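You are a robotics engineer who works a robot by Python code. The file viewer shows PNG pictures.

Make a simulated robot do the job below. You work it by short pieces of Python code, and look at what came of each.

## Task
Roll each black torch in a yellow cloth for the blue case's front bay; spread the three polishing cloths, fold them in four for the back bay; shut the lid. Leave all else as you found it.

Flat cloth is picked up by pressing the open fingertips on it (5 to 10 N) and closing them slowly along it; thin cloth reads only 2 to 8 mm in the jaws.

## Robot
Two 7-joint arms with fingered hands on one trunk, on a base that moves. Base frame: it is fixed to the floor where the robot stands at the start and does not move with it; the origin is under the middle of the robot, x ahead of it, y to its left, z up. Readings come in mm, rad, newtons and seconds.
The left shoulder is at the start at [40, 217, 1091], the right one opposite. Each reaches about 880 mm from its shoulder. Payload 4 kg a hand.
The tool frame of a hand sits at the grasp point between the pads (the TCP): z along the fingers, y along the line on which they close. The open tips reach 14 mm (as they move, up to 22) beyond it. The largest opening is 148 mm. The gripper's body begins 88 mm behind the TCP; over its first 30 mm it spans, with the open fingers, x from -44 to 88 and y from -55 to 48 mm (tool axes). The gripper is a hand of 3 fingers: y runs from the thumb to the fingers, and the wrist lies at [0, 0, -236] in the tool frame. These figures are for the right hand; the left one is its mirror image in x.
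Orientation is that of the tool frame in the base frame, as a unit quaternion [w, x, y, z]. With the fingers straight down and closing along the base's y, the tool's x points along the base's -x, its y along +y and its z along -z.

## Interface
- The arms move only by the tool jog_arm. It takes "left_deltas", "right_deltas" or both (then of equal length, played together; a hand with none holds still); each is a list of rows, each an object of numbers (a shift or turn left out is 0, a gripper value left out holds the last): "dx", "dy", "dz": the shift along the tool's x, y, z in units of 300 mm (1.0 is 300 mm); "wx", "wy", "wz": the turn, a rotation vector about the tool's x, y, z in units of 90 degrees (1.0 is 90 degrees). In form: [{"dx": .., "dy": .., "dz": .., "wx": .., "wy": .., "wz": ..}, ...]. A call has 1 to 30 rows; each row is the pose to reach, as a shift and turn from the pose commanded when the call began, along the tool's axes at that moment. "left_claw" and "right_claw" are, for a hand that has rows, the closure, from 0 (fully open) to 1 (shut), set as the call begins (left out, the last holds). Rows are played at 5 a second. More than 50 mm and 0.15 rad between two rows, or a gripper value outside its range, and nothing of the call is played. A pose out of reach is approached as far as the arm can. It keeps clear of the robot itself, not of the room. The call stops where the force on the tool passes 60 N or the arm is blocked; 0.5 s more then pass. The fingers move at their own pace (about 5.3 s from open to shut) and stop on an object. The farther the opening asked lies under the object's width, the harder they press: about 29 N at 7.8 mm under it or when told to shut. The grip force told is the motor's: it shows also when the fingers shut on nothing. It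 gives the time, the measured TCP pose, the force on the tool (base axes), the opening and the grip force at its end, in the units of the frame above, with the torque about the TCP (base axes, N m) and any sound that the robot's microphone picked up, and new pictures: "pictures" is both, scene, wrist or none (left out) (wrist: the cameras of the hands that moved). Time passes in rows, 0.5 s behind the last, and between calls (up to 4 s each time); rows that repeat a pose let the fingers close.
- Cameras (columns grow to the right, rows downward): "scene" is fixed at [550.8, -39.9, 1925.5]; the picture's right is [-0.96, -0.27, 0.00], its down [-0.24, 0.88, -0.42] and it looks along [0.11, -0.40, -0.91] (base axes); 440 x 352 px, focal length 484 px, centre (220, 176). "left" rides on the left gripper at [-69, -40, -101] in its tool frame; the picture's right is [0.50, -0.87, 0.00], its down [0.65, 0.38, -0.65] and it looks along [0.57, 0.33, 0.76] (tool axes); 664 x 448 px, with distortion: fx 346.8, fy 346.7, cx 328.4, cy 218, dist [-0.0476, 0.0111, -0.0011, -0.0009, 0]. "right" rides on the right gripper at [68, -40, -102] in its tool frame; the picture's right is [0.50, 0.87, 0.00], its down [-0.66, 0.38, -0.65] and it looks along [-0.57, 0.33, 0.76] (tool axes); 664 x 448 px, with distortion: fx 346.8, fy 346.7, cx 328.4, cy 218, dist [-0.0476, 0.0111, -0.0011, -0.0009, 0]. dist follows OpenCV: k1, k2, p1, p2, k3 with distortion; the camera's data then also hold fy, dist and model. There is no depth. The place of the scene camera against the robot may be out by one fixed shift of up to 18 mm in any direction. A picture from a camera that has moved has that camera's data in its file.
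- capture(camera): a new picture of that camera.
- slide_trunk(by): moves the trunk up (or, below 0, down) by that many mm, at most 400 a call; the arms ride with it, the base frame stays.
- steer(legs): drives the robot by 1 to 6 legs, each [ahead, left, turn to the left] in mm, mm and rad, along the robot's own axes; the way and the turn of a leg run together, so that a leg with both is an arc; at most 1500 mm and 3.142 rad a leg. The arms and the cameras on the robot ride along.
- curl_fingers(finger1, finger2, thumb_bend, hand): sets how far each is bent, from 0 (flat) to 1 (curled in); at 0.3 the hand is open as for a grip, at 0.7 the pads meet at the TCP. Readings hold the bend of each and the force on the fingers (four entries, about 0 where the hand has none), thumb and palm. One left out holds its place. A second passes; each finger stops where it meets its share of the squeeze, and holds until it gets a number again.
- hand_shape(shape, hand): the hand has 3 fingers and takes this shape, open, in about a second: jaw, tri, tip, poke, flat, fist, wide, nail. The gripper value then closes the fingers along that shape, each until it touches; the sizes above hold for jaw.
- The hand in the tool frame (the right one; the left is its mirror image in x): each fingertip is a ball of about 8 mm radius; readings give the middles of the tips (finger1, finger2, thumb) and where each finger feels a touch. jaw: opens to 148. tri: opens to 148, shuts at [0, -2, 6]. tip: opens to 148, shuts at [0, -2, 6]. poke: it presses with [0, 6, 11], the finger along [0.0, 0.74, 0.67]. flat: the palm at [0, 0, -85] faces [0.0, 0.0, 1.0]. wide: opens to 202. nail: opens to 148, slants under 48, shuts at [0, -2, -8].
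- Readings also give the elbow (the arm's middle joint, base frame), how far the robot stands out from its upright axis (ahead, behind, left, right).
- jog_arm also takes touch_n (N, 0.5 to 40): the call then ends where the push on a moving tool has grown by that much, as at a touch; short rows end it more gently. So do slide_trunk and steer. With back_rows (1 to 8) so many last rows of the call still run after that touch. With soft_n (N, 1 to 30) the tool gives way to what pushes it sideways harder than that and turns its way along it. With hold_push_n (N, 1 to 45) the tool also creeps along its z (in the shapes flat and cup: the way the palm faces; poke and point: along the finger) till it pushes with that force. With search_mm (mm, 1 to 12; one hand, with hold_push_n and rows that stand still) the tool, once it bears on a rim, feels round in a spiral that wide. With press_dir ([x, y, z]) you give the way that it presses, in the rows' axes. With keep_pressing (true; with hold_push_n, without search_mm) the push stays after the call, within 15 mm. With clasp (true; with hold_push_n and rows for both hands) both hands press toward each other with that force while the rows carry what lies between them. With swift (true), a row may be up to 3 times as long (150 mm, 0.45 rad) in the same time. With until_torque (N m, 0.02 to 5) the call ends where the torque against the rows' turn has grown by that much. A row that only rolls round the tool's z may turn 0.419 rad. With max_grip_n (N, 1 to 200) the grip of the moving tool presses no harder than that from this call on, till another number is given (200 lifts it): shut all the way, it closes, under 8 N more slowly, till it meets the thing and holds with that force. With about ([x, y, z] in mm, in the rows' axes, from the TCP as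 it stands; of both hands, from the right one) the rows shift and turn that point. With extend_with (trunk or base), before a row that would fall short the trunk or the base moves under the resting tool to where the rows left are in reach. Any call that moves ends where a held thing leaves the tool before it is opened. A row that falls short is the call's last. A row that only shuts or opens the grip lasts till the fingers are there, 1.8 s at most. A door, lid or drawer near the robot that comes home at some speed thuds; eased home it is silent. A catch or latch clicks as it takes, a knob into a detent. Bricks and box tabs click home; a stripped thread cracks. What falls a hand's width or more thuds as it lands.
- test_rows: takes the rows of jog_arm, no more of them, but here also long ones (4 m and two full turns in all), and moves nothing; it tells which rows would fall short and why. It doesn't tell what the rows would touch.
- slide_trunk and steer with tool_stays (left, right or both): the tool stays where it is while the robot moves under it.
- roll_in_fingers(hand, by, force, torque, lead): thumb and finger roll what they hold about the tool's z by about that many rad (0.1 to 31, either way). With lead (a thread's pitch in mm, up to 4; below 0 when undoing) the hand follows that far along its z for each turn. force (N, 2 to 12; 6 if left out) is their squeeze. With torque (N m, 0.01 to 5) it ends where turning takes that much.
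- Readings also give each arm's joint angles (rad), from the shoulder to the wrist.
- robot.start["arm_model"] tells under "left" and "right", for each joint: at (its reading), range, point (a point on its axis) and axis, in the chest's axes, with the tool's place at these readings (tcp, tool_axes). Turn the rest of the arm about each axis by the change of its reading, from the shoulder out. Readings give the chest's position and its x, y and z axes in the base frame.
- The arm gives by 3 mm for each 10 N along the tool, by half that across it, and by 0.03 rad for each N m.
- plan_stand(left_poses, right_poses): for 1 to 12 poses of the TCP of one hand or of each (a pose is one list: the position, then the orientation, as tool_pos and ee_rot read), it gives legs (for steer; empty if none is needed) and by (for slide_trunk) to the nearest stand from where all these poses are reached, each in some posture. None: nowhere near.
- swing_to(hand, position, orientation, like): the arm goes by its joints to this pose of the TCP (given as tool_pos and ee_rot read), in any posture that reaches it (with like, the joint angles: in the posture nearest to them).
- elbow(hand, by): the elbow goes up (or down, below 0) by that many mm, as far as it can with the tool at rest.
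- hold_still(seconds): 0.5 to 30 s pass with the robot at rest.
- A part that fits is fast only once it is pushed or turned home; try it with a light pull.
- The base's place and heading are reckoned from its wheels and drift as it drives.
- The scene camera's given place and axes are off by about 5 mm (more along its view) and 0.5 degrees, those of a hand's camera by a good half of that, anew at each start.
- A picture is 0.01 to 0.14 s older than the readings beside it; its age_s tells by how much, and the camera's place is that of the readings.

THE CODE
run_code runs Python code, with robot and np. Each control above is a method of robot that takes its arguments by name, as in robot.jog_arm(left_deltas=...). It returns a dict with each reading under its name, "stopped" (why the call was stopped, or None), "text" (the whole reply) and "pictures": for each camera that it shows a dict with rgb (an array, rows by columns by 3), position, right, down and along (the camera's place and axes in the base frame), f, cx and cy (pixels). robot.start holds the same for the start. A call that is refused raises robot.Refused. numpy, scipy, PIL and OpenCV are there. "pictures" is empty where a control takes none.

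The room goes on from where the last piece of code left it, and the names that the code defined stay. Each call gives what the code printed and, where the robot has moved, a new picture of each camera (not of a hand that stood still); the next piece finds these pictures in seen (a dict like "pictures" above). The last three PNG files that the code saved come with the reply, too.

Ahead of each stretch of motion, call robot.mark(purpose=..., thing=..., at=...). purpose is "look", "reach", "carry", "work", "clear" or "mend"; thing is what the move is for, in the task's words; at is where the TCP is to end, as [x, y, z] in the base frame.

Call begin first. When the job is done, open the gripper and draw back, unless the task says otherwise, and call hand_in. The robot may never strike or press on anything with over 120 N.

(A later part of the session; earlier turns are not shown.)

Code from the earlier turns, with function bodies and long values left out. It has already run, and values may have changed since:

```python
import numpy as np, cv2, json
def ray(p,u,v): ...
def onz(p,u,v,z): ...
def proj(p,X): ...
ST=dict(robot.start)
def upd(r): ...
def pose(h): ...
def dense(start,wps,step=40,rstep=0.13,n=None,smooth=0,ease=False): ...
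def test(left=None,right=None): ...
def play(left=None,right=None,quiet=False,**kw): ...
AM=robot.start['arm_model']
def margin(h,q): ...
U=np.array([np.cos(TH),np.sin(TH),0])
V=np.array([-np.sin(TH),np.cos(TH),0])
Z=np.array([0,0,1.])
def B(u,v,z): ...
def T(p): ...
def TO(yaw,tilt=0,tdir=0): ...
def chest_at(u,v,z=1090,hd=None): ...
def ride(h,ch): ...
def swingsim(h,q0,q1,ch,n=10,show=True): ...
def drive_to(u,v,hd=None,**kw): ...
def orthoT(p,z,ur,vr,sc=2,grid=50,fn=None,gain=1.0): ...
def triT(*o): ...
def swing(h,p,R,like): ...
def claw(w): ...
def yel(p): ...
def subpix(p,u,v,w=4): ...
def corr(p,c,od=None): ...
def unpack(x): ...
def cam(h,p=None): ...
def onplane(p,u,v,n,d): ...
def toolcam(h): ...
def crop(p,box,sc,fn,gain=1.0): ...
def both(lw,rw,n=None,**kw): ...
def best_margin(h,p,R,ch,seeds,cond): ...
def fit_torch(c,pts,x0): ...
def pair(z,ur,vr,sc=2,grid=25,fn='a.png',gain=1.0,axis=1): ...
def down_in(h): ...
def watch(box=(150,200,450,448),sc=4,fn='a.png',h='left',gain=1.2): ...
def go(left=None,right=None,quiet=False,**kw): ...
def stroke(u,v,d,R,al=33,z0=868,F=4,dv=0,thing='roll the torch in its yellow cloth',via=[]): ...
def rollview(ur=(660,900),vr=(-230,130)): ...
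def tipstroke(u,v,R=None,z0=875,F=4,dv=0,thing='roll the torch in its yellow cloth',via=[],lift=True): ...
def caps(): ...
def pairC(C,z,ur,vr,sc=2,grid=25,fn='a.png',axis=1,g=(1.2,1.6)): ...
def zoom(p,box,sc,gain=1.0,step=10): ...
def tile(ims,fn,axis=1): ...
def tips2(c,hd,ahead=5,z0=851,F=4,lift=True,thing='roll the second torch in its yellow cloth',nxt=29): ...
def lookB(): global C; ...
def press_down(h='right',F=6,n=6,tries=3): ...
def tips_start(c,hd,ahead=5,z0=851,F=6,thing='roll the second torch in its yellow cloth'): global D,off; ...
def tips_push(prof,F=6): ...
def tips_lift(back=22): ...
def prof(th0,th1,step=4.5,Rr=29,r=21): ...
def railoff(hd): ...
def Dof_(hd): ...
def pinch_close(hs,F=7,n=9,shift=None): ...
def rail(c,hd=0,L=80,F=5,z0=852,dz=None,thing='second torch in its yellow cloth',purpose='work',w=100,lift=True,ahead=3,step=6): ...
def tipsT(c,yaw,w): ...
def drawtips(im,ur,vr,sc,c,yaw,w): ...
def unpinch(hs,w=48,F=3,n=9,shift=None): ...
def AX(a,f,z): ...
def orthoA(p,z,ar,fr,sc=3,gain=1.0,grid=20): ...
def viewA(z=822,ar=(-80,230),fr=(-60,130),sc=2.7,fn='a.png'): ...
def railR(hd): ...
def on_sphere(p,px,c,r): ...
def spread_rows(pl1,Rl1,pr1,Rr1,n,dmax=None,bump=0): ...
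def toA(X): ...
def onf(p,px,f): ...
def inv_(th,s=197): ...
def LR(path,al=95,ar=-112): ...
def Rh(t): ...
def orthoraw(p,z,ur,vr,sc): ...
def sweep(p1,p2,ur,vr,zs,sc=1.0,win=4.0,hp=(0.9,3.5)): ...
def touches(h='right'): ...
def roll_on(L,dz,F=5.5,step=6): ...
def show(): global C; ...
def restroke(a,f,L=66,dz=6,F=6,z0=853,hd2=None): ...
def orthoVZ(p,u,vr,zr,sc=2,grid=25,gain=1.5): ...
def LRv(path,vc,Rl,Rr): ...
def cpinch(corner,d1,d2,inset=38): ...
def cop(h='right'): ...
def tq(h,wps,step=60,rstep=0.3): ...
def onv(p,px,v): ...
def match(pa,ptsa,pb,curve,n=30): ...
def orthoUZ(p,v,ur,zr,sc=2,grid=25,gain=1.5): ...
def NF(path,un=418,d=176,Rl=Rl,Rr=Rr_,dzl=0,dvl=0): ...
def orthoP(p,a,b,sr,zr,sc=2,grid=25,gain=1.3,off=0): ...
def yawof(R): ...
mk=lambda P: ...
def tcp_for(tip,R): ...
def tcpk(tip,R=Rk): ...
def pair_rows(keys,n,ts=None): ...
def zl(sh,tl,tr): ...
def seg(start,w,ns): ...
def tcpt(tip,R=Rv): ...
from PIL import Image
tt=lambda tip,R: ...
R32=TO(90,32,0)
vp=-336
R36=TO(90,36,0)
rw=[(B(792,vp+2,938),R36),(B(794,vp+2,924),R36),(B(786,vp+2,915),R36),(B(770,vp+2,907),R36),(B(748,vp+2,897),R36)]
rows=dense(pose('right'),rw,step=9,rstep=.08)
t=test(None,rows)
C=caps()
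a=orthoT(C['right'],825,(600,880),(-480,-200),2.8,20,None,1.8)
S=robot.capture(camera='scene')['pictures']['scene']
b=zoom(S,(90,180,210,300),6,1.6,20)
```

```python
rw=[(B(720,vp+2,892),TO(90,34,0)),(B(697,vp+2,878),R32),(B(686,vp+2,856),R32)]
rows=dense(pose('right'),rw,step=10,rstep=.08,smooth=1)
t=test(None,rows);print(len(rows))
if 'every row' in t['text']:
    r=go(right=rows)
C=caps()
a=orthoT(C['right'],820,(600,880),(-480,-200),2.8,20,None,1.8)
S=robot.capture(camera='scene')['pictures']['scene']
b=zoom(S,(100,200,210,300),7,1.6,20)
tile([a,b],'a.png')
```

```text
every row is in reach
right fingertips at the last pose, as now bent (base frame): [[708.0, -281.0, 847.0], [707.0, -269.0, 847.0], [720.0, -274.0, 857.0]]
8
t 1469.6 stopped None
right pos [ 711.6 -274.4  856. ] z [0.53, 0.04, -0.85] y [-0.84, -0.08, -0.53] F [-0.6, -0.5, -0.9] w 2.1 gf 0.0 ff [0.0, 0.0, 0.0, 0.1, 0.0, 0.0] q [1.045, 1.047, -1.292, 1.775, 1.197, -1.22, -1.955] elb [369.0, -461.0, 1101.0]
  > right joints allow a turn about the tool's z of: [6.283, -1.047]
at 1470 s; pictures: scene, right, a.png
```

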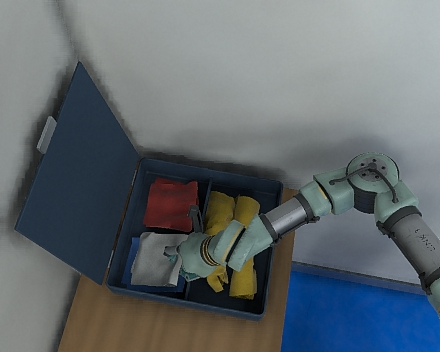

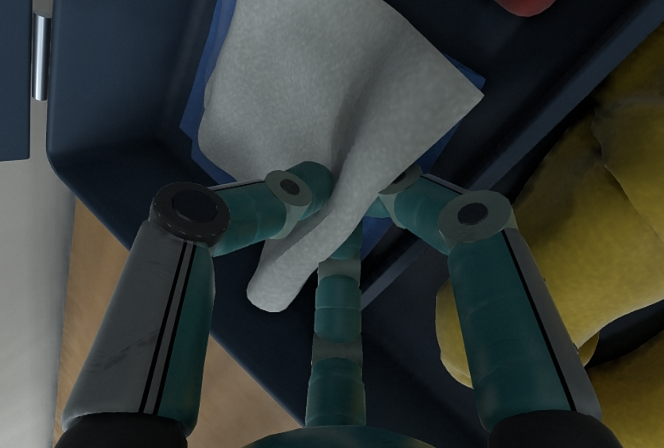

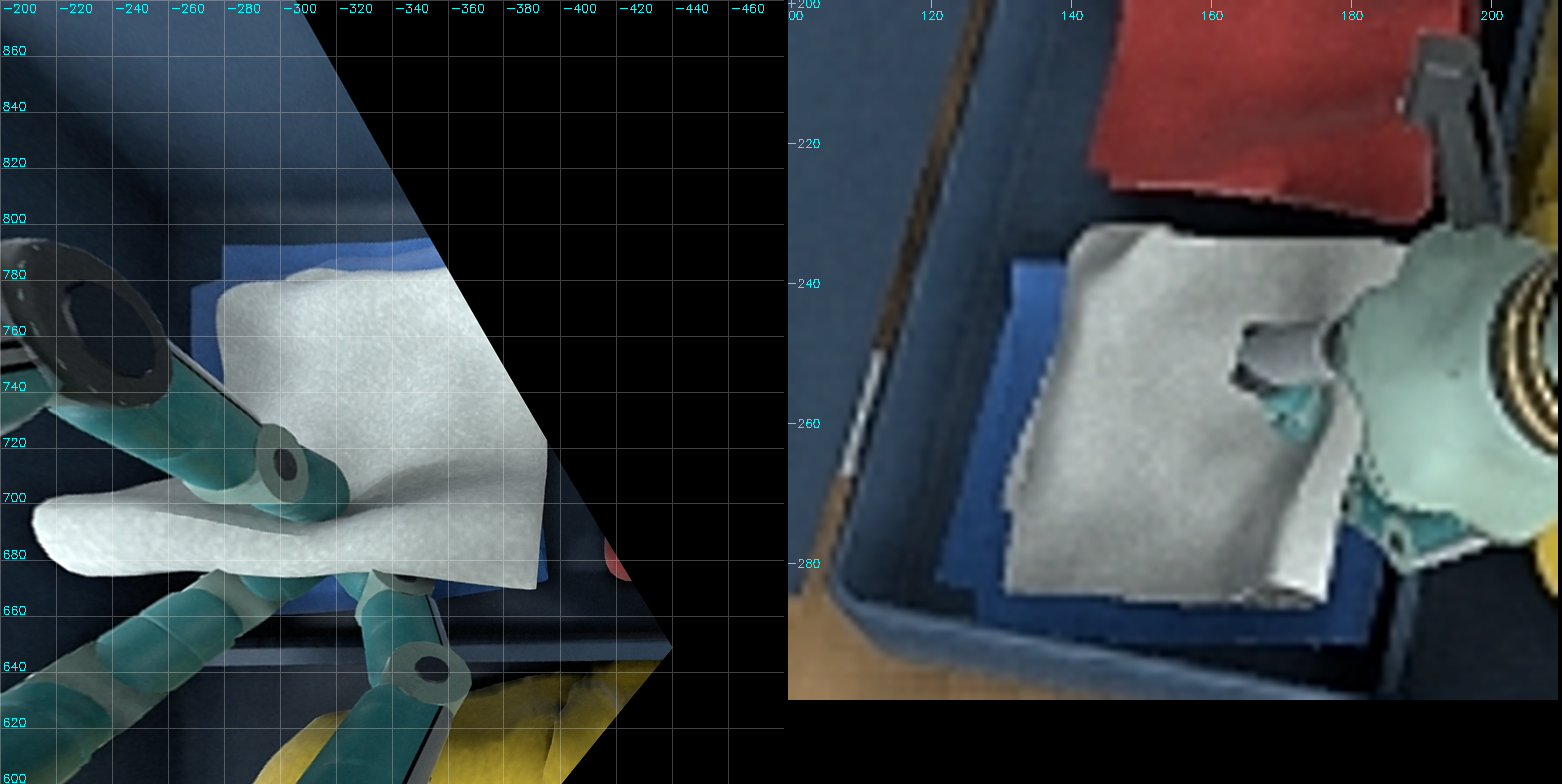

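```python
robot.mark(purpose='clear',thing='white polishing cloth',at=B(650,vp,930).tolist())
r=go(right=dense(pose('right'),[(B(689,vp+2,848),R32)],n=2))
r=upd(robot.curl_fingers(finger1=.70,finger2=.70,thumb_bend=.46,hand='right'))
rw=[(B(674,vp+2,849),TO(90,29,0)),(B(658,vp+2,856),TO(90,25,0)),(B(650,vp+2,885),TO(90,25,0)),(B(650,vp+2,935),TO(90,28,0))]
rows=dense(pose('right'),rw,step=9,rstep=.08,smooth=1)
t=test(None,rows);print(len(rows))
if 'every row' in t['text']:
    r=go(right=rows)
C=caps()
a=orthoT(C['right'],825,(600,880),(-480,-200),2.8,20,None,1.8)
S=robot.capture(camera='scene')['pictures']['scene']
b=zoom(S,(100,170,240,310),5.5,1.6,20)
tile([a,b],'a.png')
```

```text
t 1470.3 stopped None
right pos [ 714.7 -275.2  848.2] z [0.52, 0.05, -0.85] y [-0.85, -0.07, -0.52] F [-1.2, -0.7, -0.7] w 2.1 gf 0.2 ff [0.0, 0.0, 0.0, 0.1, 0.0, 0.0] q [1.04, 1.035, -1.293, 1.74, 1.208, -1.203, -1.981] elb [372.0, -458.0, 1098.0]
  > right joints allow a turn about the tool's z of: [6.283, -1.047]
every row is in reach
right fingertips at the last pose, as now bent (base frame): [[675.0, -286.0, 927.0], [675.0, -271.0, 927.0], [724.0, -274.0, 954.0]]
13
t 1474.6 stopped None
right pos [ 675.7 -277.8  934.7] z [0.47, 0.03, -0.88] y [-0.88, -0.08, -0.47] F [-0.3, -0.8, -1.0] w 42.4 gf 0.0 ff [0.1, 0.0, 0.0, 0.0, 0.1, 0.1] q [1.215, 1.138, -1.279, 1.943, 1.487, -1.487, -1.871] elb [358.0, -479.0, 1144.0]
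  > right joints allow a turn about the tool's z of: [4.887, -1.047]
at 1475 s; pictures: scene, right, a.png
```

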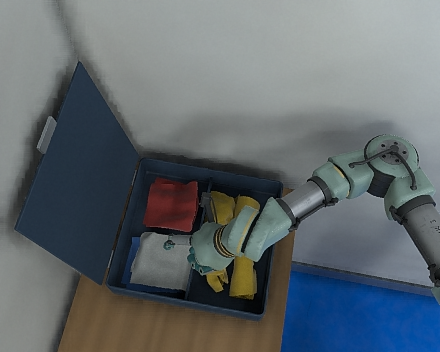

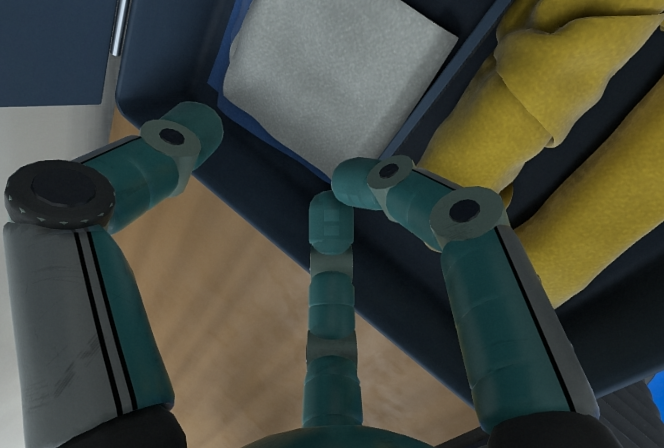

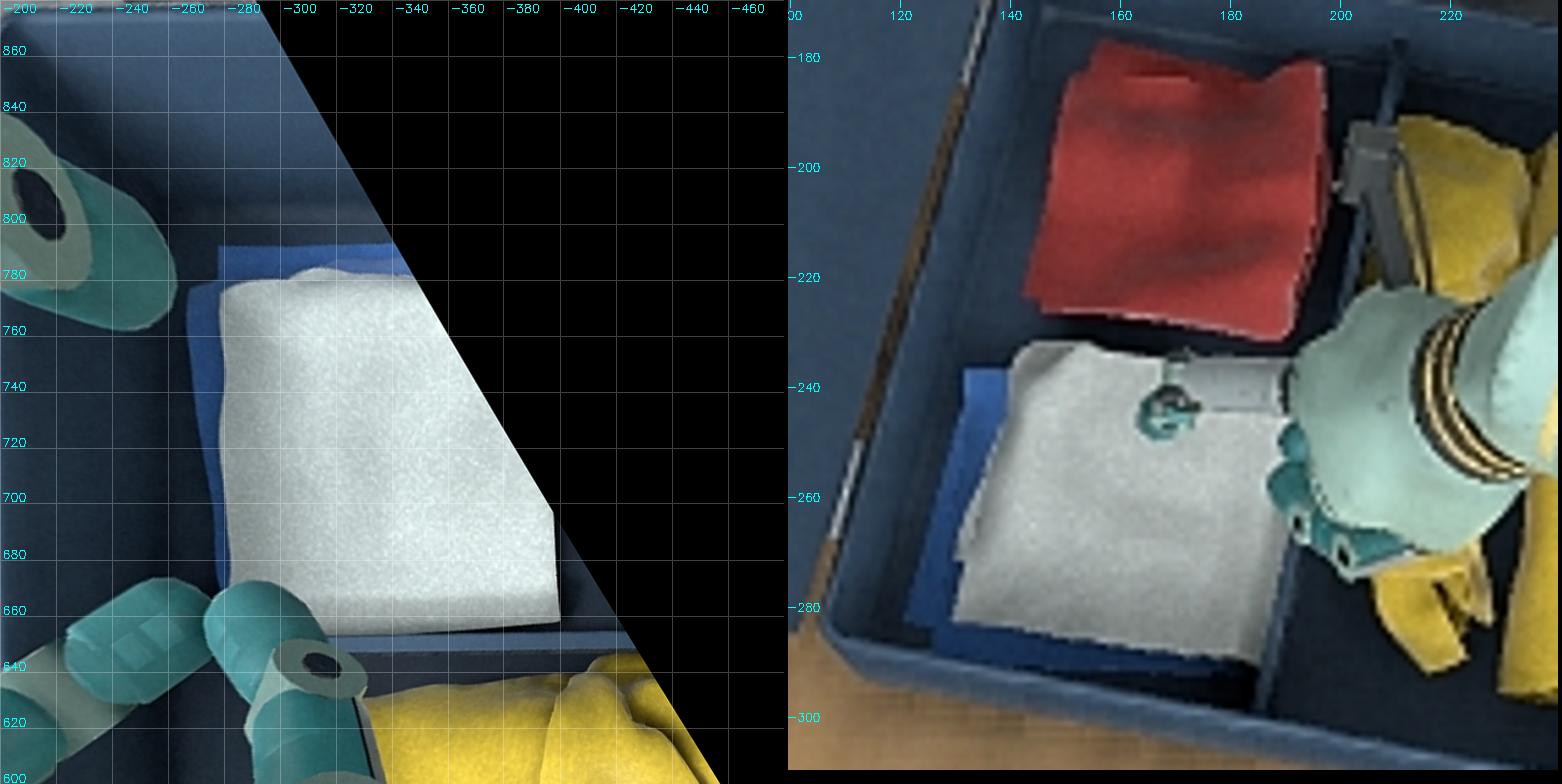

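```python
S=robot.capture(camera='scene')['pictures']['scene']
a=zoom(S,(0,40,160,300),4,1.6,20)
b=zoom(S,(25,105,75,165),14,1.6,10)
tile([a,b],'a.png')
print(S['position'],T(S['position']))
for nm,(x,y,z) in {'rim BL':(106,284,871),'rim BR':(141,158,871),'rim FR':(282,182,871),'rim FL':(263,318,871),'table back':(80,275,800),'table back2':(58,351,800)}.items():
    print(nm,np.round(T(onz(S,x,y,z))))
c=zoom(C['left'],(520,60,664,448),2.6,1.4,20);Image.fromarray(c).save('b.png')
```

```text
[ 551.   -39.9 1925.5] [ 545.6  -86.5 1925.5]
rim BL [ 831. -263.  871.]
rim BR [ 834. -575.  871.]
rim FR [ 487. -575.  871.]
rim FL [ 485. -255.  871.]
table back [ 916. -284.  800.]
table back2 [ 913. -114.  800.]
at 1475 s; pictures: a.png, b.png
```

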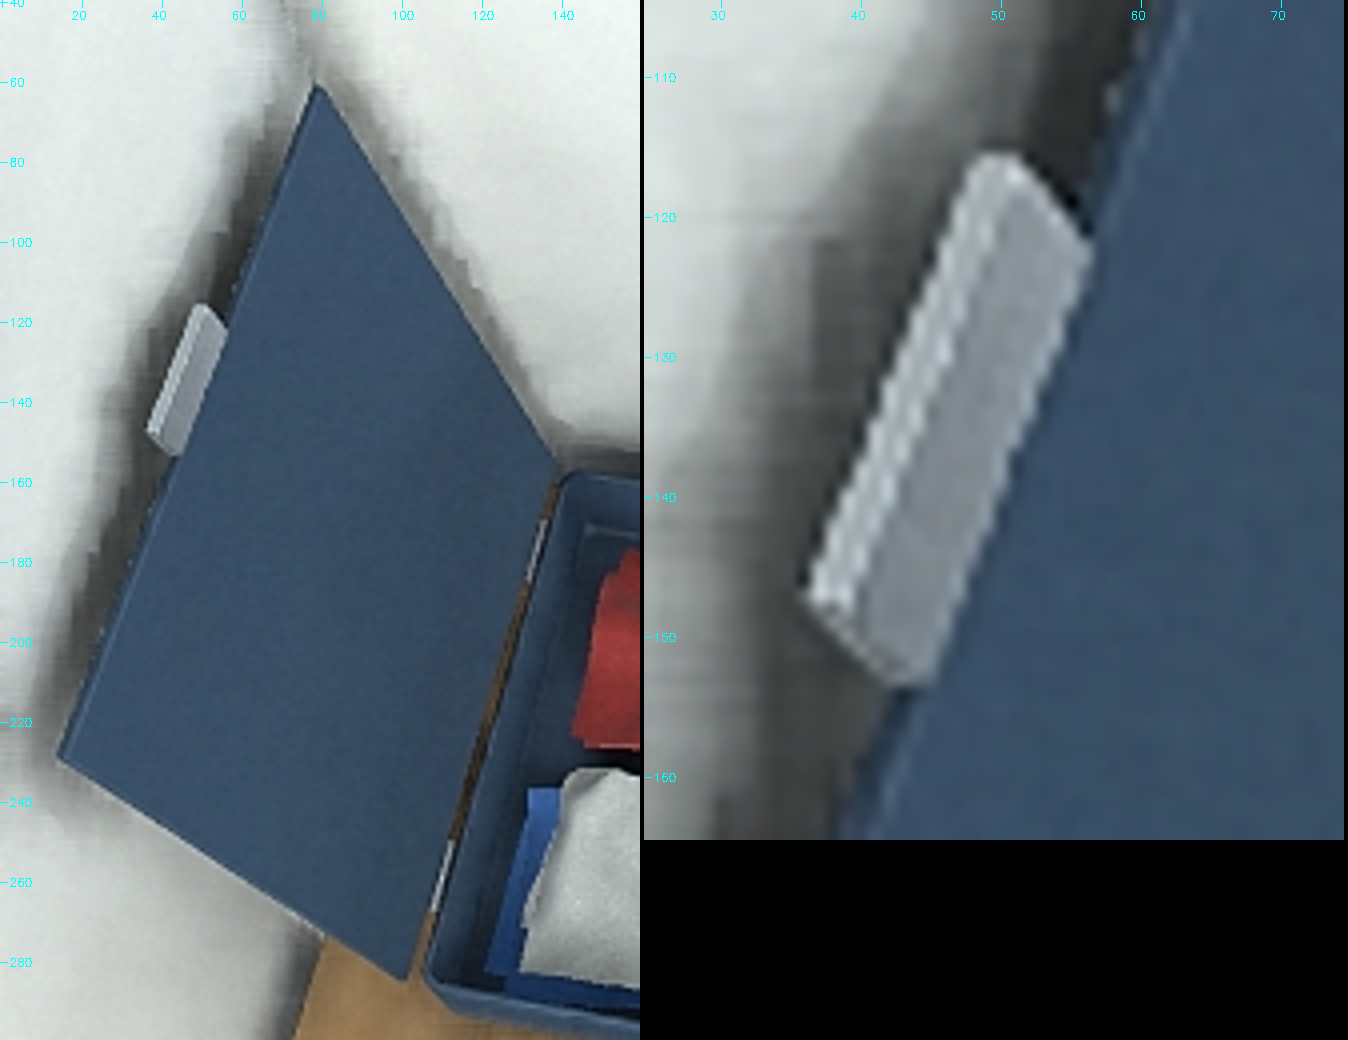

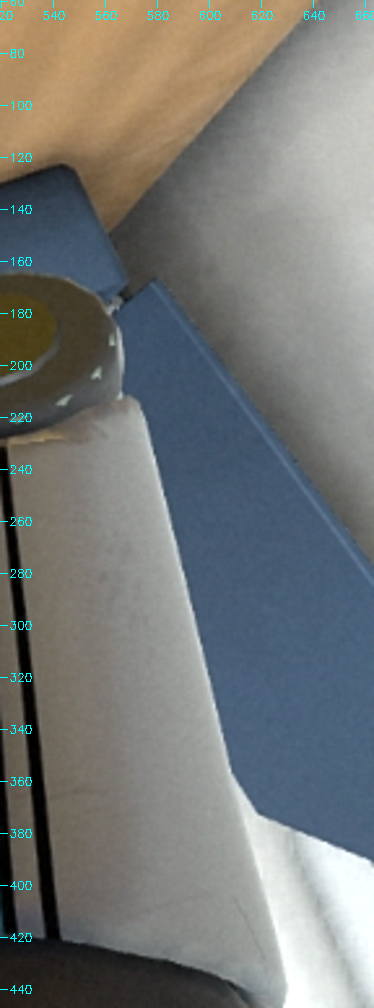

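```python
for nm,px,v in [('TL',(15.5,229),-253),('TR',(79,61),-582),('BL',(101,284),-253),('BR',(138.5,155),-582),('tab L in',(44.5,153.5),-382),('tab R in',(56.5,122.5),-453),('tab L top',(39,149),-382),('tab R top',(51,116),-453),('tab L back',(36.2,147),-382),('tab R back',(48,116),-453)]:
    print(nm,onv(S,px,v))
L=C['left']
for nm,px,v in [('lid BL',(579,167),-246),('lid left edge',(663,281),-246),('lid TR',(619,372),-570),('lid right edge',(608,356),-570),('lid top edge',(663,392),-500),('case back top',(568,167),-246),('case back foot',(546,123),-246)]:
    print(nm,onv(L,px,v))
print('table back edge',np.round(T(onz(L,560,149,800))),np.round(T(onz(L,636,61,800))))
print('wall corner seam: scene',[onv(S,px,-610) for px in [(70,40),(77,60)]])
for px in [(632,400),(660,436),(641,402)]: print(px,onv(L,px,-610))
```

```text
TL [882.1, -253.0, 1248.7]
TR [897.0, -582.0, 1221.1]
BL [828.2, -253.0, 919.6]
BR [841.8, -582.0, 870.9]
tab L in [884.4, -382.0, 1243.5]
tab R in [896.5, -453.0, 1218.5]
tab L top [888.6, -382.0, 1257.2]
tab R top [899.7, -453.0, 1238.4]
tab L back [891.1, -382.0, 1263.0]
tab R back [905.5, -453.0, 1236.6]
lid BL [835.0, -246.0, 877.3]
lid left edge [864.1, -246.0, 1044.6]
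lid TR [901.0, -570.0, 1225.0]
lid right edge [894.0, -570.0, 1192.5]
lid top edge [927.0, -500.0, 1251.1]
case back top [822.4, -246.0, 872.7]
case back foot [822.1, -246.0, 802.2]
table back edge [ 902. -409.  800.] [ 894. -152.  800.]
wall corner seam: scene [[917.3, -610.0, 1240.5], [920.2, -610.0, 1183.5]]
(632, 400) [918.0, -610.0, 1291.9]
(660, 436) [938.7, -610.0, 1363.6]
(641, 402) [932.1, -610.0, 1298.9]
at 1475 s; pictures: none, as the robot has not moved
```

```python
C=caps();p,R=pose('right');c=C['right']
def moved_cam(c,p,R,p2,R2):
    d=dict(c);M=R2*R.inv()
    d['position']=p2+M.apply(np.array(c['position'])-p)
    for k in('right','down','along'): d[k]=M.apply(np.array(c[k]))
    return d
c2=moved_cam(c,p,R,np.array([328.,296.9,730.5]),TO(90,41,0))
for px in [(346,0),(270,150),(194.7,299)]: print('skirt foot',np.round(T(onz(c2,*px,0))))
for px in [(283,151),(273,170)]: print('rear leg foot',np.round(T(onz(c2,*px,0))))
for tl in (45,55,65,75):
    print(tl,tq('right',[(B(740,-380,1100),TO(90,45,0)),(B(880,-411,1235),TO(90,tl,0))]))
```

```text
skirt foot [892. 299.   0.]
skirt foot [878. 783.   0.]
skirt foot [ 860. 1689.    0.]
rear leg foot [834. 749.   0.]
rear leg foot [831. 829.   0.]
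45 every row is in reach
55 every row is in reach
65 every row is in reach
75 every row is in reach
at 1475 s; pictures: scene
```

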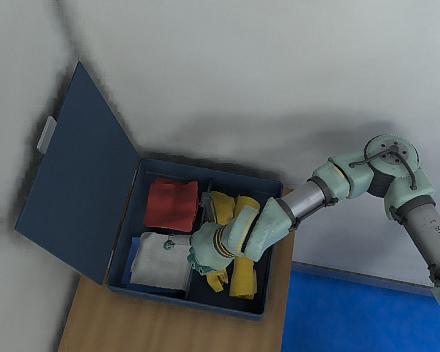

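```python
R50=TO(90,50,0);vt=-411
rw=[(B(700,-365,1070),TO(90,38,0)),(B(770,-400,1195),TO(90,47,0)),(B(825,vt,1235),R50)]
rows=dense(pose('right'),rw,step=32,rstep=.08,smooth=2,ease=True)
t=test(None,rows);print(len(rows))
if 'every row' in t['text']:
    robot.mark(purpose='reach',thing="the blue case's lid",at=B(825,vt,1235).tolist())
    r=go(right=rows)
print(T(ST['right_elbow']))
C=caps()
S=robot.capture(camera='scene')['pictures']['scene']
b=zoom(S,(0,60,330,340),3.5,1.6,20)
tile([b],'a.png')
```

```text
every row is in reach
right fingertips at the last pose, as now bent (base frame): [[859.0, -348.0, 1227.0], [858.0, -333.0, 1228.0], [894.0, -337.0, 1271.0]]
14
t 1478.1 stopped None
right pos [ 856.8 -340.7 1234.8] z [0.76, 0.07, -0.64] y [-0.64, -0.05, -0.77] F [-0.9, -0.9, -1.1] w 42.4 gf 0.1 ff [0.0, 0.0, 0.0, 0.1, 0.0, 0.0] q [1.691, 0.846, -1.058, 1.138, 1.623, -1.543, -2.463] elb [439.0, -408.0, 1243.0]
  > right joints allow a turn about the tool's z of: [5.411, -0.524]
[ 402.8 -443.8 1243. ]
at 1478 s; pictures: scene, right, a.png
```

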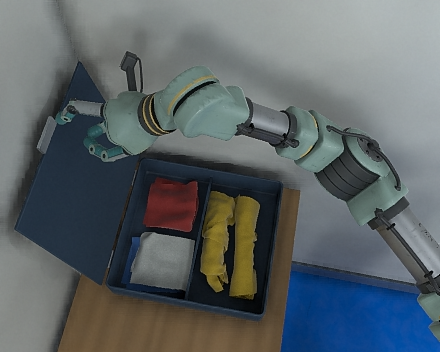

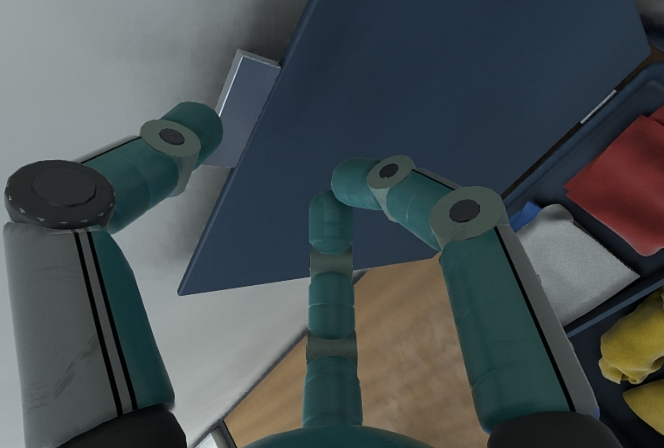

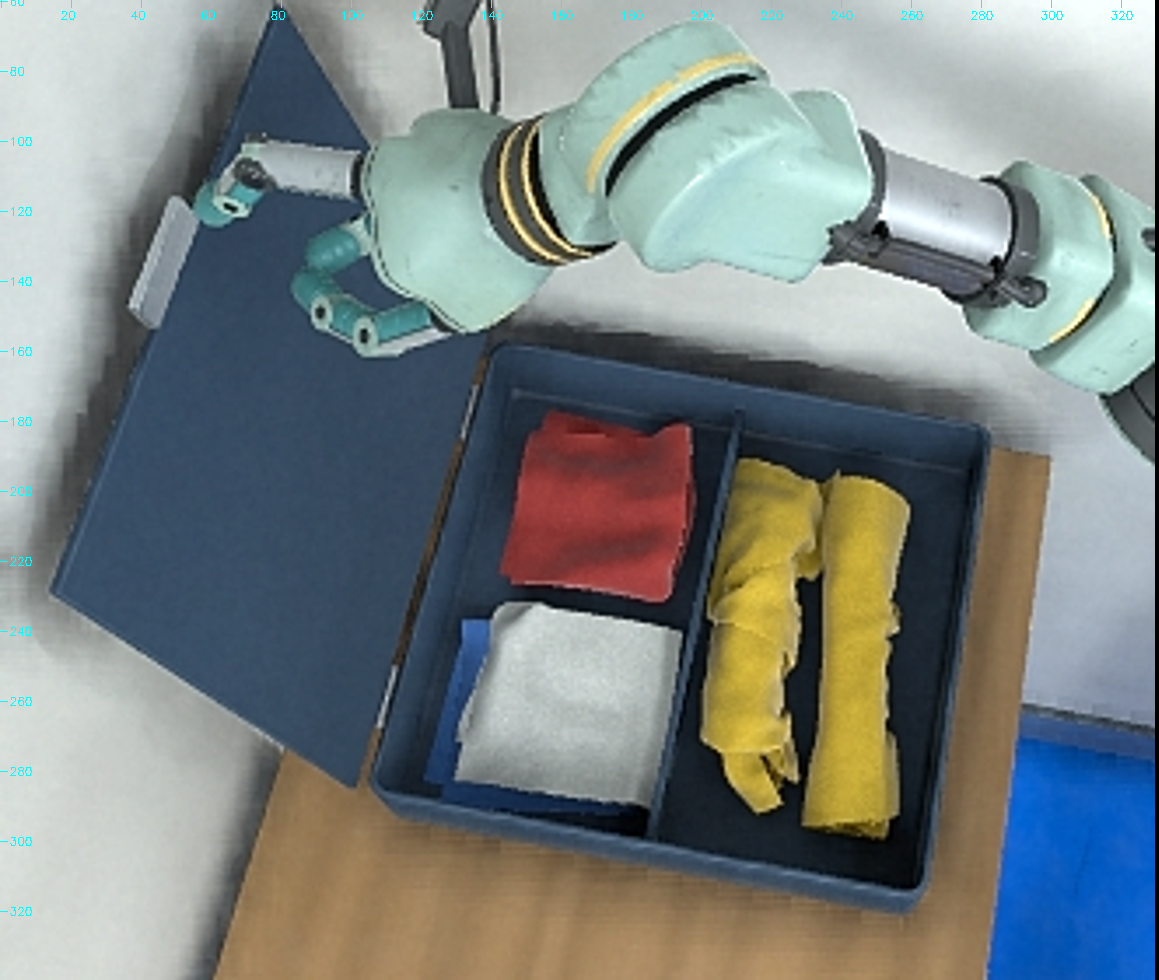

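```python
p,R=pose('right');tips=[p+R.apply(t) for t in ST['right_fingertips']];print([T(t) for t in tips])
print(proj(S,np.array(tips)))
a=zoom(C['right'],(160,20,330,190),5,1.6,10)
b=zoom(S,(28,95,110,165),11,1.6,10)
tile([a,b],'a.png')
```

```text
[array([ 826.5, -419.9, 1227. ]), array([ 826.9, -404.6, 1227.7]), array([ 862.7, -412. , 1271.3])]
[[ 89.2 143.7]
 [ 86.1 151.6]
 [ 58.4 130.7]]
at 1478 s; pictures: a.png
```

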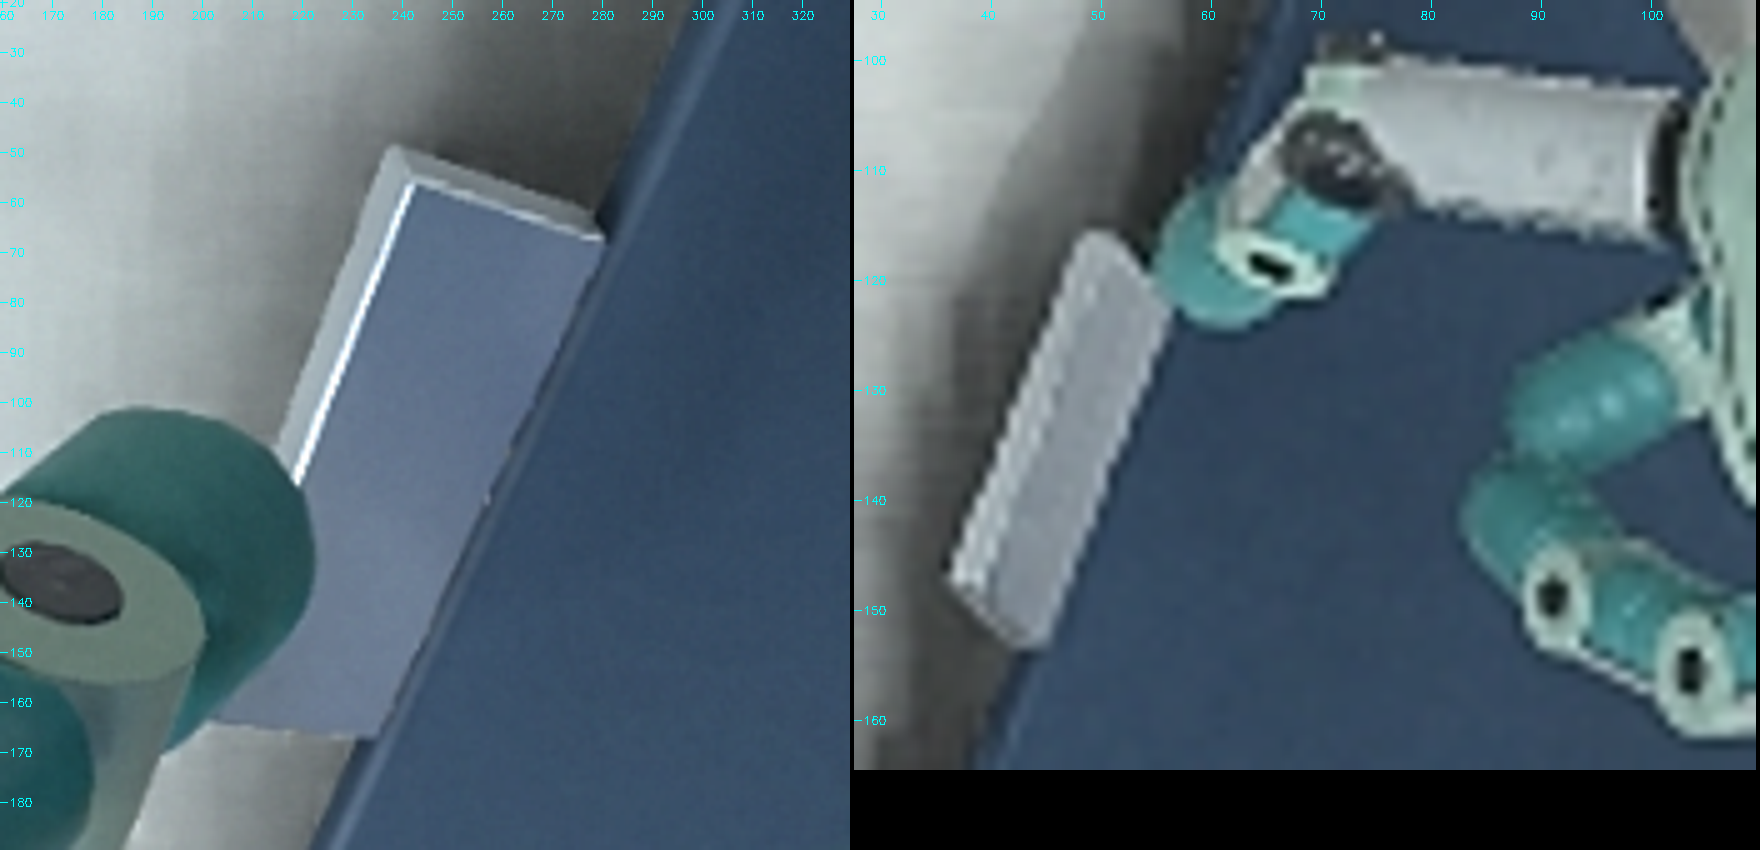

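```python
from scipy.optimize import least_squares
obs=np.array([[92,132.5],[88.3,141],[61,118.7]])
def sh(d):
    s=dict(S);s['position']=np.array(S['position'])+U*d[0]+V*d[1];return s
f=least_squares(lambda d:(proj(sh(d),np.array(tips))-obs).ravel(),[0,0]);print(f.x,f.fun)
S2=sh(f.x);Rc=C['right']
for nm,a,b in [('tab R base',(280,67),(56.8,122.5)),('tab L base',(235,167),(45,153.5)),('tab R top in',(242,56.5),(51,116.5)),('tab R top back',(237.5,48.5),(48,116)),('lid TL',(180,294.5),(15.5,229)),('lid BL',(440,257),(101,284))]:
    print(nm,triT((Rc,*a),(S2,*b)))
for nm,(x,y,z) in {'rim BL':(106,284,871),'rim BR':(141,158,871),'rim FR':(282,182,871),'rim FL':(263,318,871),'table back':(80,275,800),'hingeL':(111,259,874),'hingeR':(133.5,177,874)}.items():
    print(nm,np.round(T(onz(S2,x,y,z))))
print('table back',[np.round(T(onz(Rc,x,y,800))) for x,y in[(306,333),(229,413),(367,270)]])
```

```text
[-2.3 20.8] [-0.4  0.1  0.2 -0.6  0.2  0.5]
Traceback (most recent call last):
  File "code546", line 8, in <module>
    print(nm,triT((Rc,*a),(S2,*b)))
             ~~~~^^^^^^^^^^^^^^^^^
  File "code12", line 20, in triT
    def triT(*o): X,e=tri(*o);return T(X),e
                      ~~~^^^^
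  File "code2", line 23, in tri
    o,d=ray(p,u,v);M=np.eye(3)-np.outer(d,d);A+=M;b+=M@o;L.append((o,M))
        ~~~^^^^^^^
  File "code2", line 9, in ray
    d=Rc(p)@np.array([xy[0],xy[1],1.]); return np.array(p['position'],float),d/np.linalg.norm(d)
      ~~^^^
TypeError: 'dict' object is not callable
at 1478 s; pictures: none, as the robot has not moved
```

```python
def Rc(p): return np.array([p['right'],p['down'],p['along']],float).T
CR=C['right']
print(proj(S,np.array(tips)))
for nm,a,b in [('tab R base',(280,67),(56.8,122.5)),('tab L base',(235,167),(45,153.5)),('tab R top in',(242,56.5),(51,116.5)),('tab R top back',(237.5,48.5),(48,116)),('lid TL',(180,294.5),(15.5,229)),('lid BL',(440,257),(101,284))]:
    print(nm,triT((CR,*a),(S2,*b)))
for nm,(x,y,z) in {'rim BL':(106,284,871),'rim BR':(141,158,871),'rim FR':(282,182,871),'rim FL':(263,318,871),'table back':(80,275,800),'hingeL':(111,259,874),'hingeR':(133.5,177,874)}.items():
    print(nm,np.round(T(onz(S2,x,y,z))))
print('table back',[np.round(T(onz(CR,x,y,800))) for x,y in[(306,333),(229,413),(367,270)]])
print('hinge R cam',np.round(T(onz(CR,598,107,874))))
for v in (-440,-435,-430): print(v,[onv(CR,px,v) for px in [(280,67),(242,56.5),(237.5,48.5)]])
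for v in (-380,-375,-370): print(v,onv(CR,(235,167),v))
for v in (-250,-245,-240): print(v,onv(CR,(180,294.5),v),onv(CR,(440,257),v))
```

```text
[[ 89.2 143.7]
 [ 86.1 151.6]
 [ 58.4 130.7]]
tab R base (array([ 890.3, -428.8, 1225.4]), [0.0, 0.0])
tab L base (array([ 890.1, -369.2, 1224.8]), [0.4, 0.4])
tab R top in (array([ 893.9, -428.1, 1243.5]), [0.5, 0.5])
tab R top back (array([ 899.4, -428.5, 1242.9]), [0.5, 0.5])
lid TL (array([ 890.6, -238. , 1222.6]), [2.0, 2.0])
lid BL (array([ 831.4, -242.2,  869.7]), [8.5, 8.5])
rim BL [ 829. -242.  871.]
rim BR [ 831. -554.  871.]
rim FR [ 484. -554.  871.]
rim FL [ 482. -234.  871.]
table back [ 914. -263.  800.]
hingeL [ 833. -297.  874.]
hingeR [ 835. -500.  874.]
table back [array([900., 188., 800.]), array([890., 757., 800.]), array([903., -72., 800.])]
hinge R cam [ 830. -499.  874.]
-440 [[865.5, -440.0, 1247.9], [866.5, -440.0, 1263.1], [871.6, -440.0, 1262.1]]
-435 [[876.6, -435.0, 1237.9], [877.7, -435.0, 1254.9], [883.3, -435.0, 1253.8]]
-430 [[887.6, -430.0, 1227.9], [888.8, -430.0, 1246.7], [895.1, -430.0, 1245.5]]
-380 [878.4, -380.0, 1235.0]
-375 [883.6, -375.0, 1230.3]
-370 [888.8, -370.0, 1225.5]
-250 [883.0, -250.0, 1227.3] [822.1, -250.0, 879.0]
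-245 [885.4, -245.0, 1225.0] [823.2, -245.0, 869.2]
-240 [887.8, -240.0, 1222.7] [824.2, -240.0, 859.5]
at 1478 s; pictures: none, as the robot has not moved
```

```python
p,R=pose('right')
def tool_on_x(px,x):
    o,d=ray(CR,*px);o=R.inv().apply(o-p);d=R.inv().apply(d);return np.round(o+d*(x-o[0])/d[0],1)
for nm,k,m in [('.46',(170,137),(60,187)),('.69',(291,187),(196,207)),('.68',(283,181),(187,203))]:
    for x in (7,9): print(nm,x,tool_on_x(k,x),tool_on_x(m,x+2))
print(ST['right_fingertips'],AM['right']['range'])
Image.fromarray(zoom(CR,(0,80,260,300),4,1.6,20)).save('a.png')
```

```text
.46 7 [  7.  -56.8 -14.2] [  9.  -67.5 -48.2]
.46 9 [  9.  -56.3 -17. ] [ 11.  -66.6 -50. ]
.69 7 [  7.  -18.7 -11.9] [  9.  -42.5 -39. ]
.69 9 [  9.  -19.4 -14.8] [ 11.  -42.5 -41.1]
.68 7 [  7.  -21.7 -10.7] [  9.  -44.7 -38.9]
.68 9 [  9.  -22.3 -13.6] [ 11.  -44.6 -41. ]
[[7.7, 4.8, 6.3], [-7.6, 4.1, 6.2], [-0.4, -52.3, 5.5]] [[-1.15192, 2.96706], [-0.40143, 2.56563], [-2.56563, 2.56563], [0.03491, 2.51327], [-2.86234, 2.86234], [-2.86234, 2.86234], [-3.00197, 3.00197]]
at 1478 s; pictures: a.png
```

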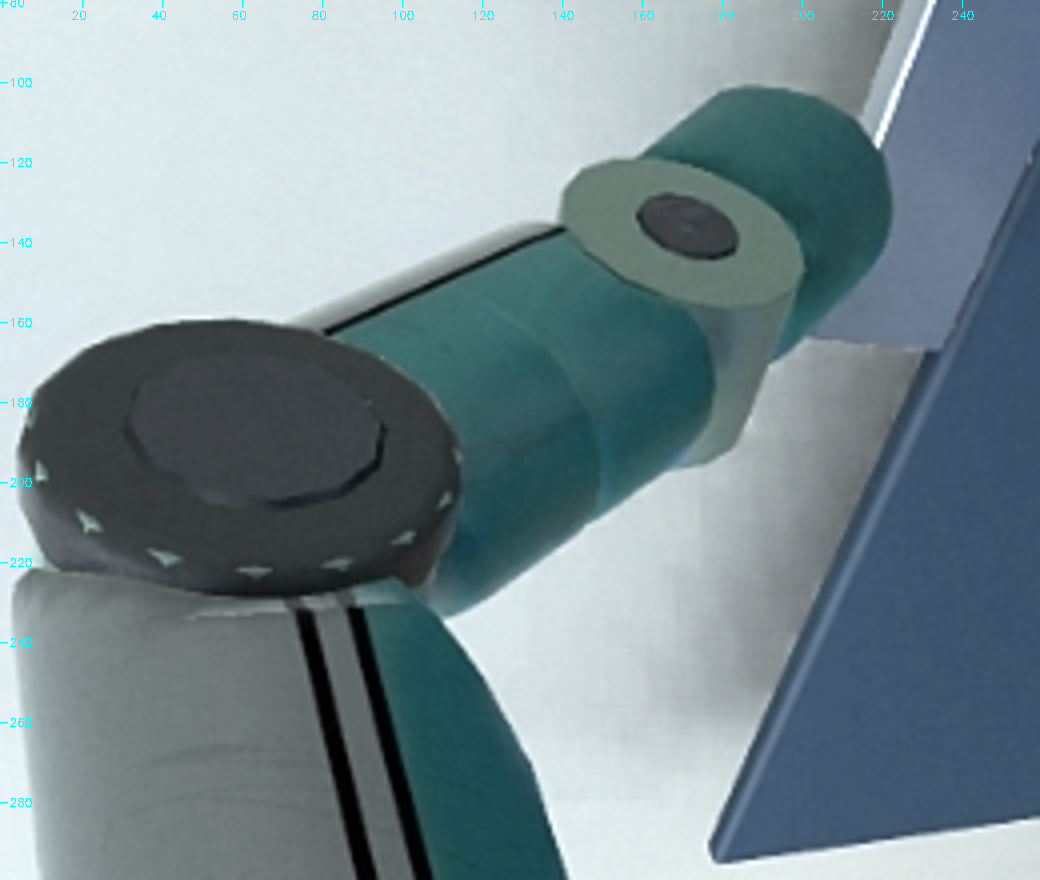

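```python
vt=-399;R46=TO(90,46,0)
r=upd(robot.curl_fingers(finger1=.70,finger2=.70,thumb_bend=.60,hand='right'))
TT=np.array(ST['right_fingertips'][2]);print(ST['right_fingertips'])
tt=lambda tip,R:(B(*tip)-R.apply(TT),R)
rows=dense(pose('right'),[tt((872,vt,1262),R46),tt((890,vt,1259),R46)],step=12)
t=test(None,rows+[tt((897,vt,1250),R46)])
if 'every row' in t['text']:
    robot.mark(purpose='reach',thing="the blue case's lid",at=tt((897,vt,1251),R46)[0].tolist())
    r=go(right=rows)
    r=go(right=dense(pose('right'),[tt((897,vt,1256),R46),tt((897.5,vt,1247),R46)],step=3),touch_n=3)
p,R=pose('right');print([T(p+R.apply(t)) for t in ST['right_fingertips']],ST['right_fingertips'],ST['chest position'])
C=caps();S=robot.capture(camera='scene')['pictures']['scene']
tile([zoom(C['right'],(150,40,450,320),3,1.6,20),zoom(S,(10,95,110,185),8,1.6,10)],'a.png')
```

```text
[[7.7, 4.8, 6.3], [-7.6, 4.1, 6.2], [0.2, -26.0, 6.0]]
every row is in reach
right fingertips at the last pose, as now bent (base frame): [[906.0, -331.0, 1228.0], [906.0, -316.0, 1229.0], [927.0, -321.0, 1250.0]]
t 1481.1 stopped None
right pos [ 898.5 -323.8 1244.2] z [0.72, 0.06, -0.69] y [-0.69, -0.06, -0.72] F [-0.4, -0.6, -1.7] w 16.9 gf 0.0 ff [0.0, 0.0, 0.0, 0.1, 0.0, 0.0] q [1.784, 0.623, -1.056, 0.723, 1.604, -1.553, -2.656] elb [477.0, -340.0, 1277.0]
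  > right joints allow a turn about the tool's z of: [5.585, -0.349]
t 1482.9 stopped None
right pos [ 905.5 -322.9 1233.1] z [0.72, 0.05, -0.69] y [-0.69, -0.06, -0.72] F [0.2, -0.4, 0.1] w 17.7 gf 1.1 ff [0.1, 0.1, 0.0, 0.0, 1.8, 0.1] q [1.768, 0.607, -1.054, 0.693, 1.583, -1.518, -2.674] elb [481.0, -335.0, 1273.0]
  > right joints allow a turn about the tool's z of: [5.585, -0.175]
[array([ 876. , -406.3, 1225.3]), array([ 876.5, -391. , 1225.8]), array([ 897.3, -399. , 1248.9])] [[7.7, 4.8, 6.3], [-7.6, 4.1, 6.2], [0.3, -27.0, 5.3]] [106.0, 36.5, 1196.0]
at 1483 s; pictures: scene, right, a.png
```

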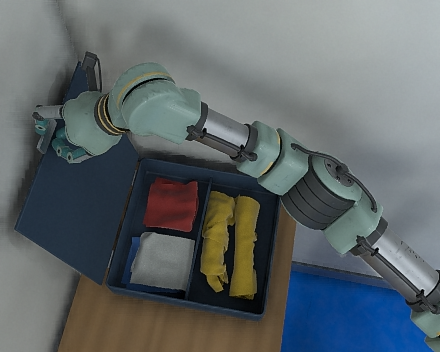

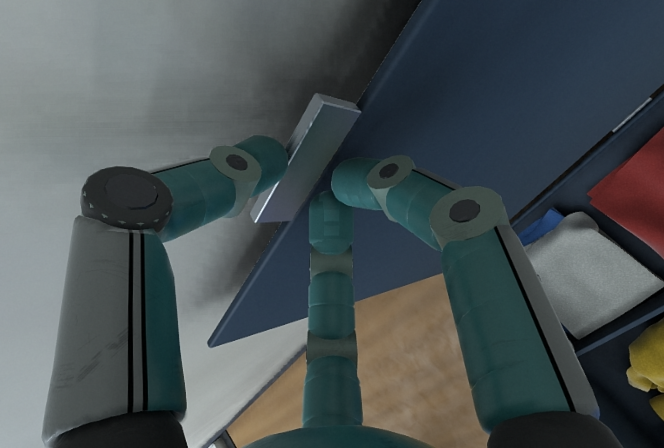

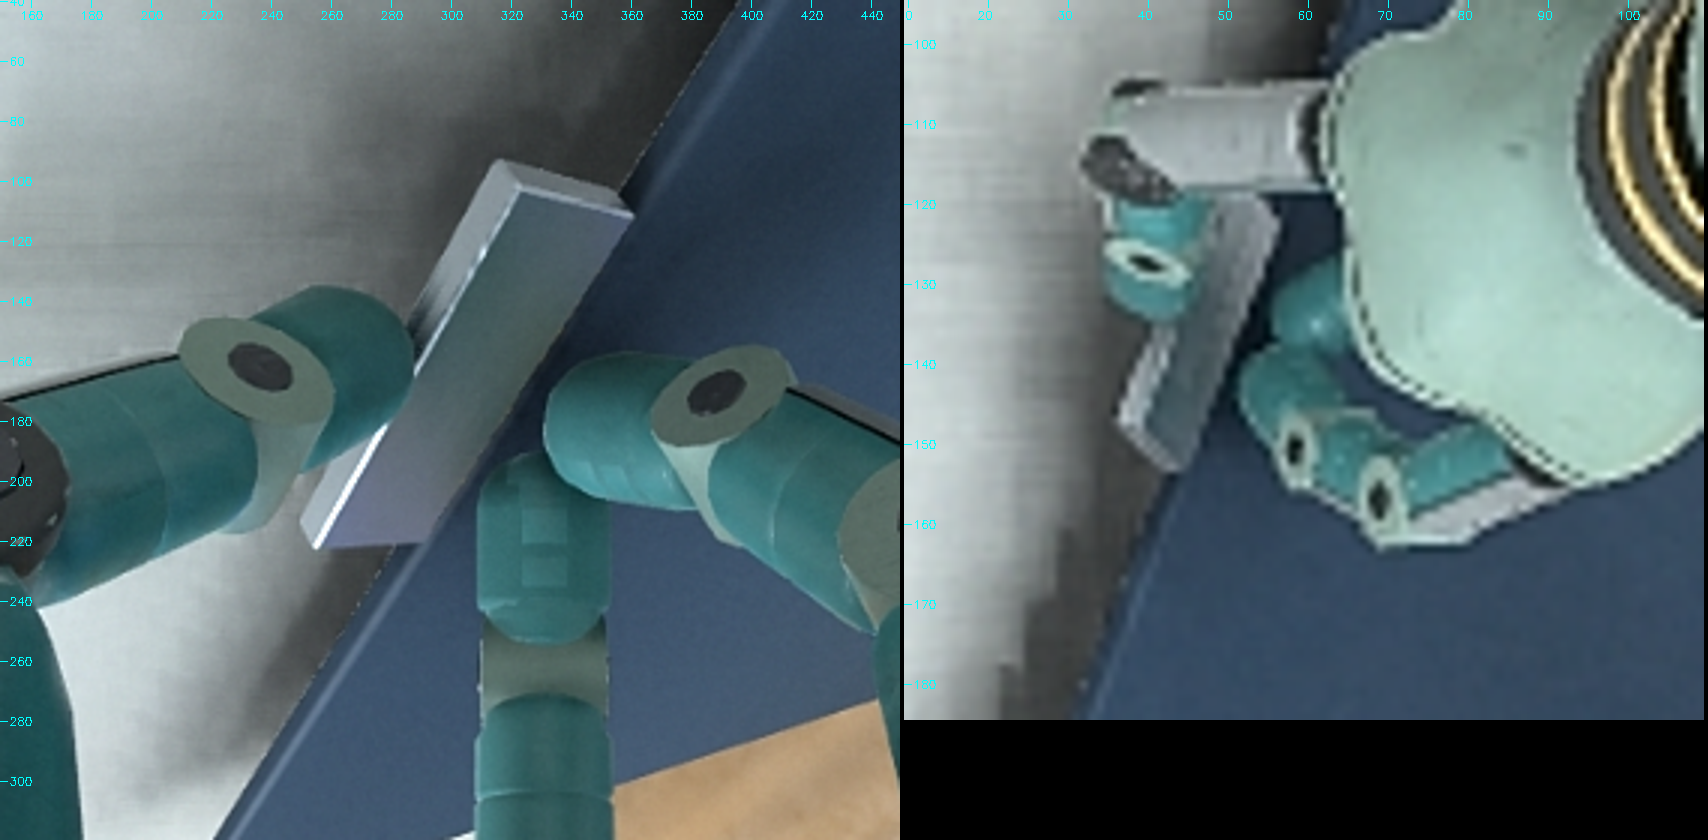

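```python
HU,HZ=828.,874.
p,R=pose('right');TT=np.array(ST['right_fingertips'][2]);tp=T(p+R.apply(TT))
r0=np.hypot(tp[0]-HU,tp[2]-HZ);ph0=np.degrees(np.arctan2(tp[2]-HZ,-(tp[0]-HU)));print(r0,ph0)
arc=lambda ph,r_:(HU-r_*np.cos(np.radians(ph)),vt,HZ+r_*np.sin(np.radians(ph)))
rad=lambda ph:(U*np.cos(np.radians(ph))-Z*np.sin(np.radians(ph)))
robot.mark(purpose='work',thing="the blue case's lid",at=tt(arc(94,r0),R46)[0].tolist())
rows=[tt(arc(ph0,r0-1.5),R46)]*2+[tt(arc(a,r0-1.5),R46) for a in np.linspace(ph0,94,9)[1:]]
r=play(right=rows,hold_push_n=3.5,press_dir=R.inv().apply(rad(97)).tolist())
p,R=pose('right');print([T(p+R.apply(t)) for t in ST['right_fingertips']],ST['right_fingertips'])
C=caps();S=robot.capture(camera='scene')['pictures']['scene']
tile([zoom(C['right'],(150,40,450,320),3,1.6,20),zoom(S,(10,95,130,185),7,1.6,10)],'a.png')
```

```text
381.2616154462017 100.47892450751898
t 1485.5 stopped None
right pos [ 862.6 -326.9 1237.4] z [0.71, 0.06, -0.7] y [-0.69, -0.06, -0.72] F [0.4, -0.4, -1.3] w 19.5 gf 0.3 ff [0.0, 0.0, 0.0, 0.1, 0.3, 0.1] q [1.73, 0.763, -1.049, 1.023, 1.656, -1.644, -2.464] elb [455.0, -384.0, 1256.0]
  > right joints allow a turn about the tool's z of: [5.411, -0.524]
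[array([ 832.9, -406.6, 1229.5]), array([ 833.3, -391.3, 1230.2]), array([ 855. , -399.1, 1255.1])] [[7.7, 4.8, 6.3], [-7.6, 4.1, 6.2], [0.1, -28.9, 4.3]]
at 1486 s; pictures: scene, right, a.png
```

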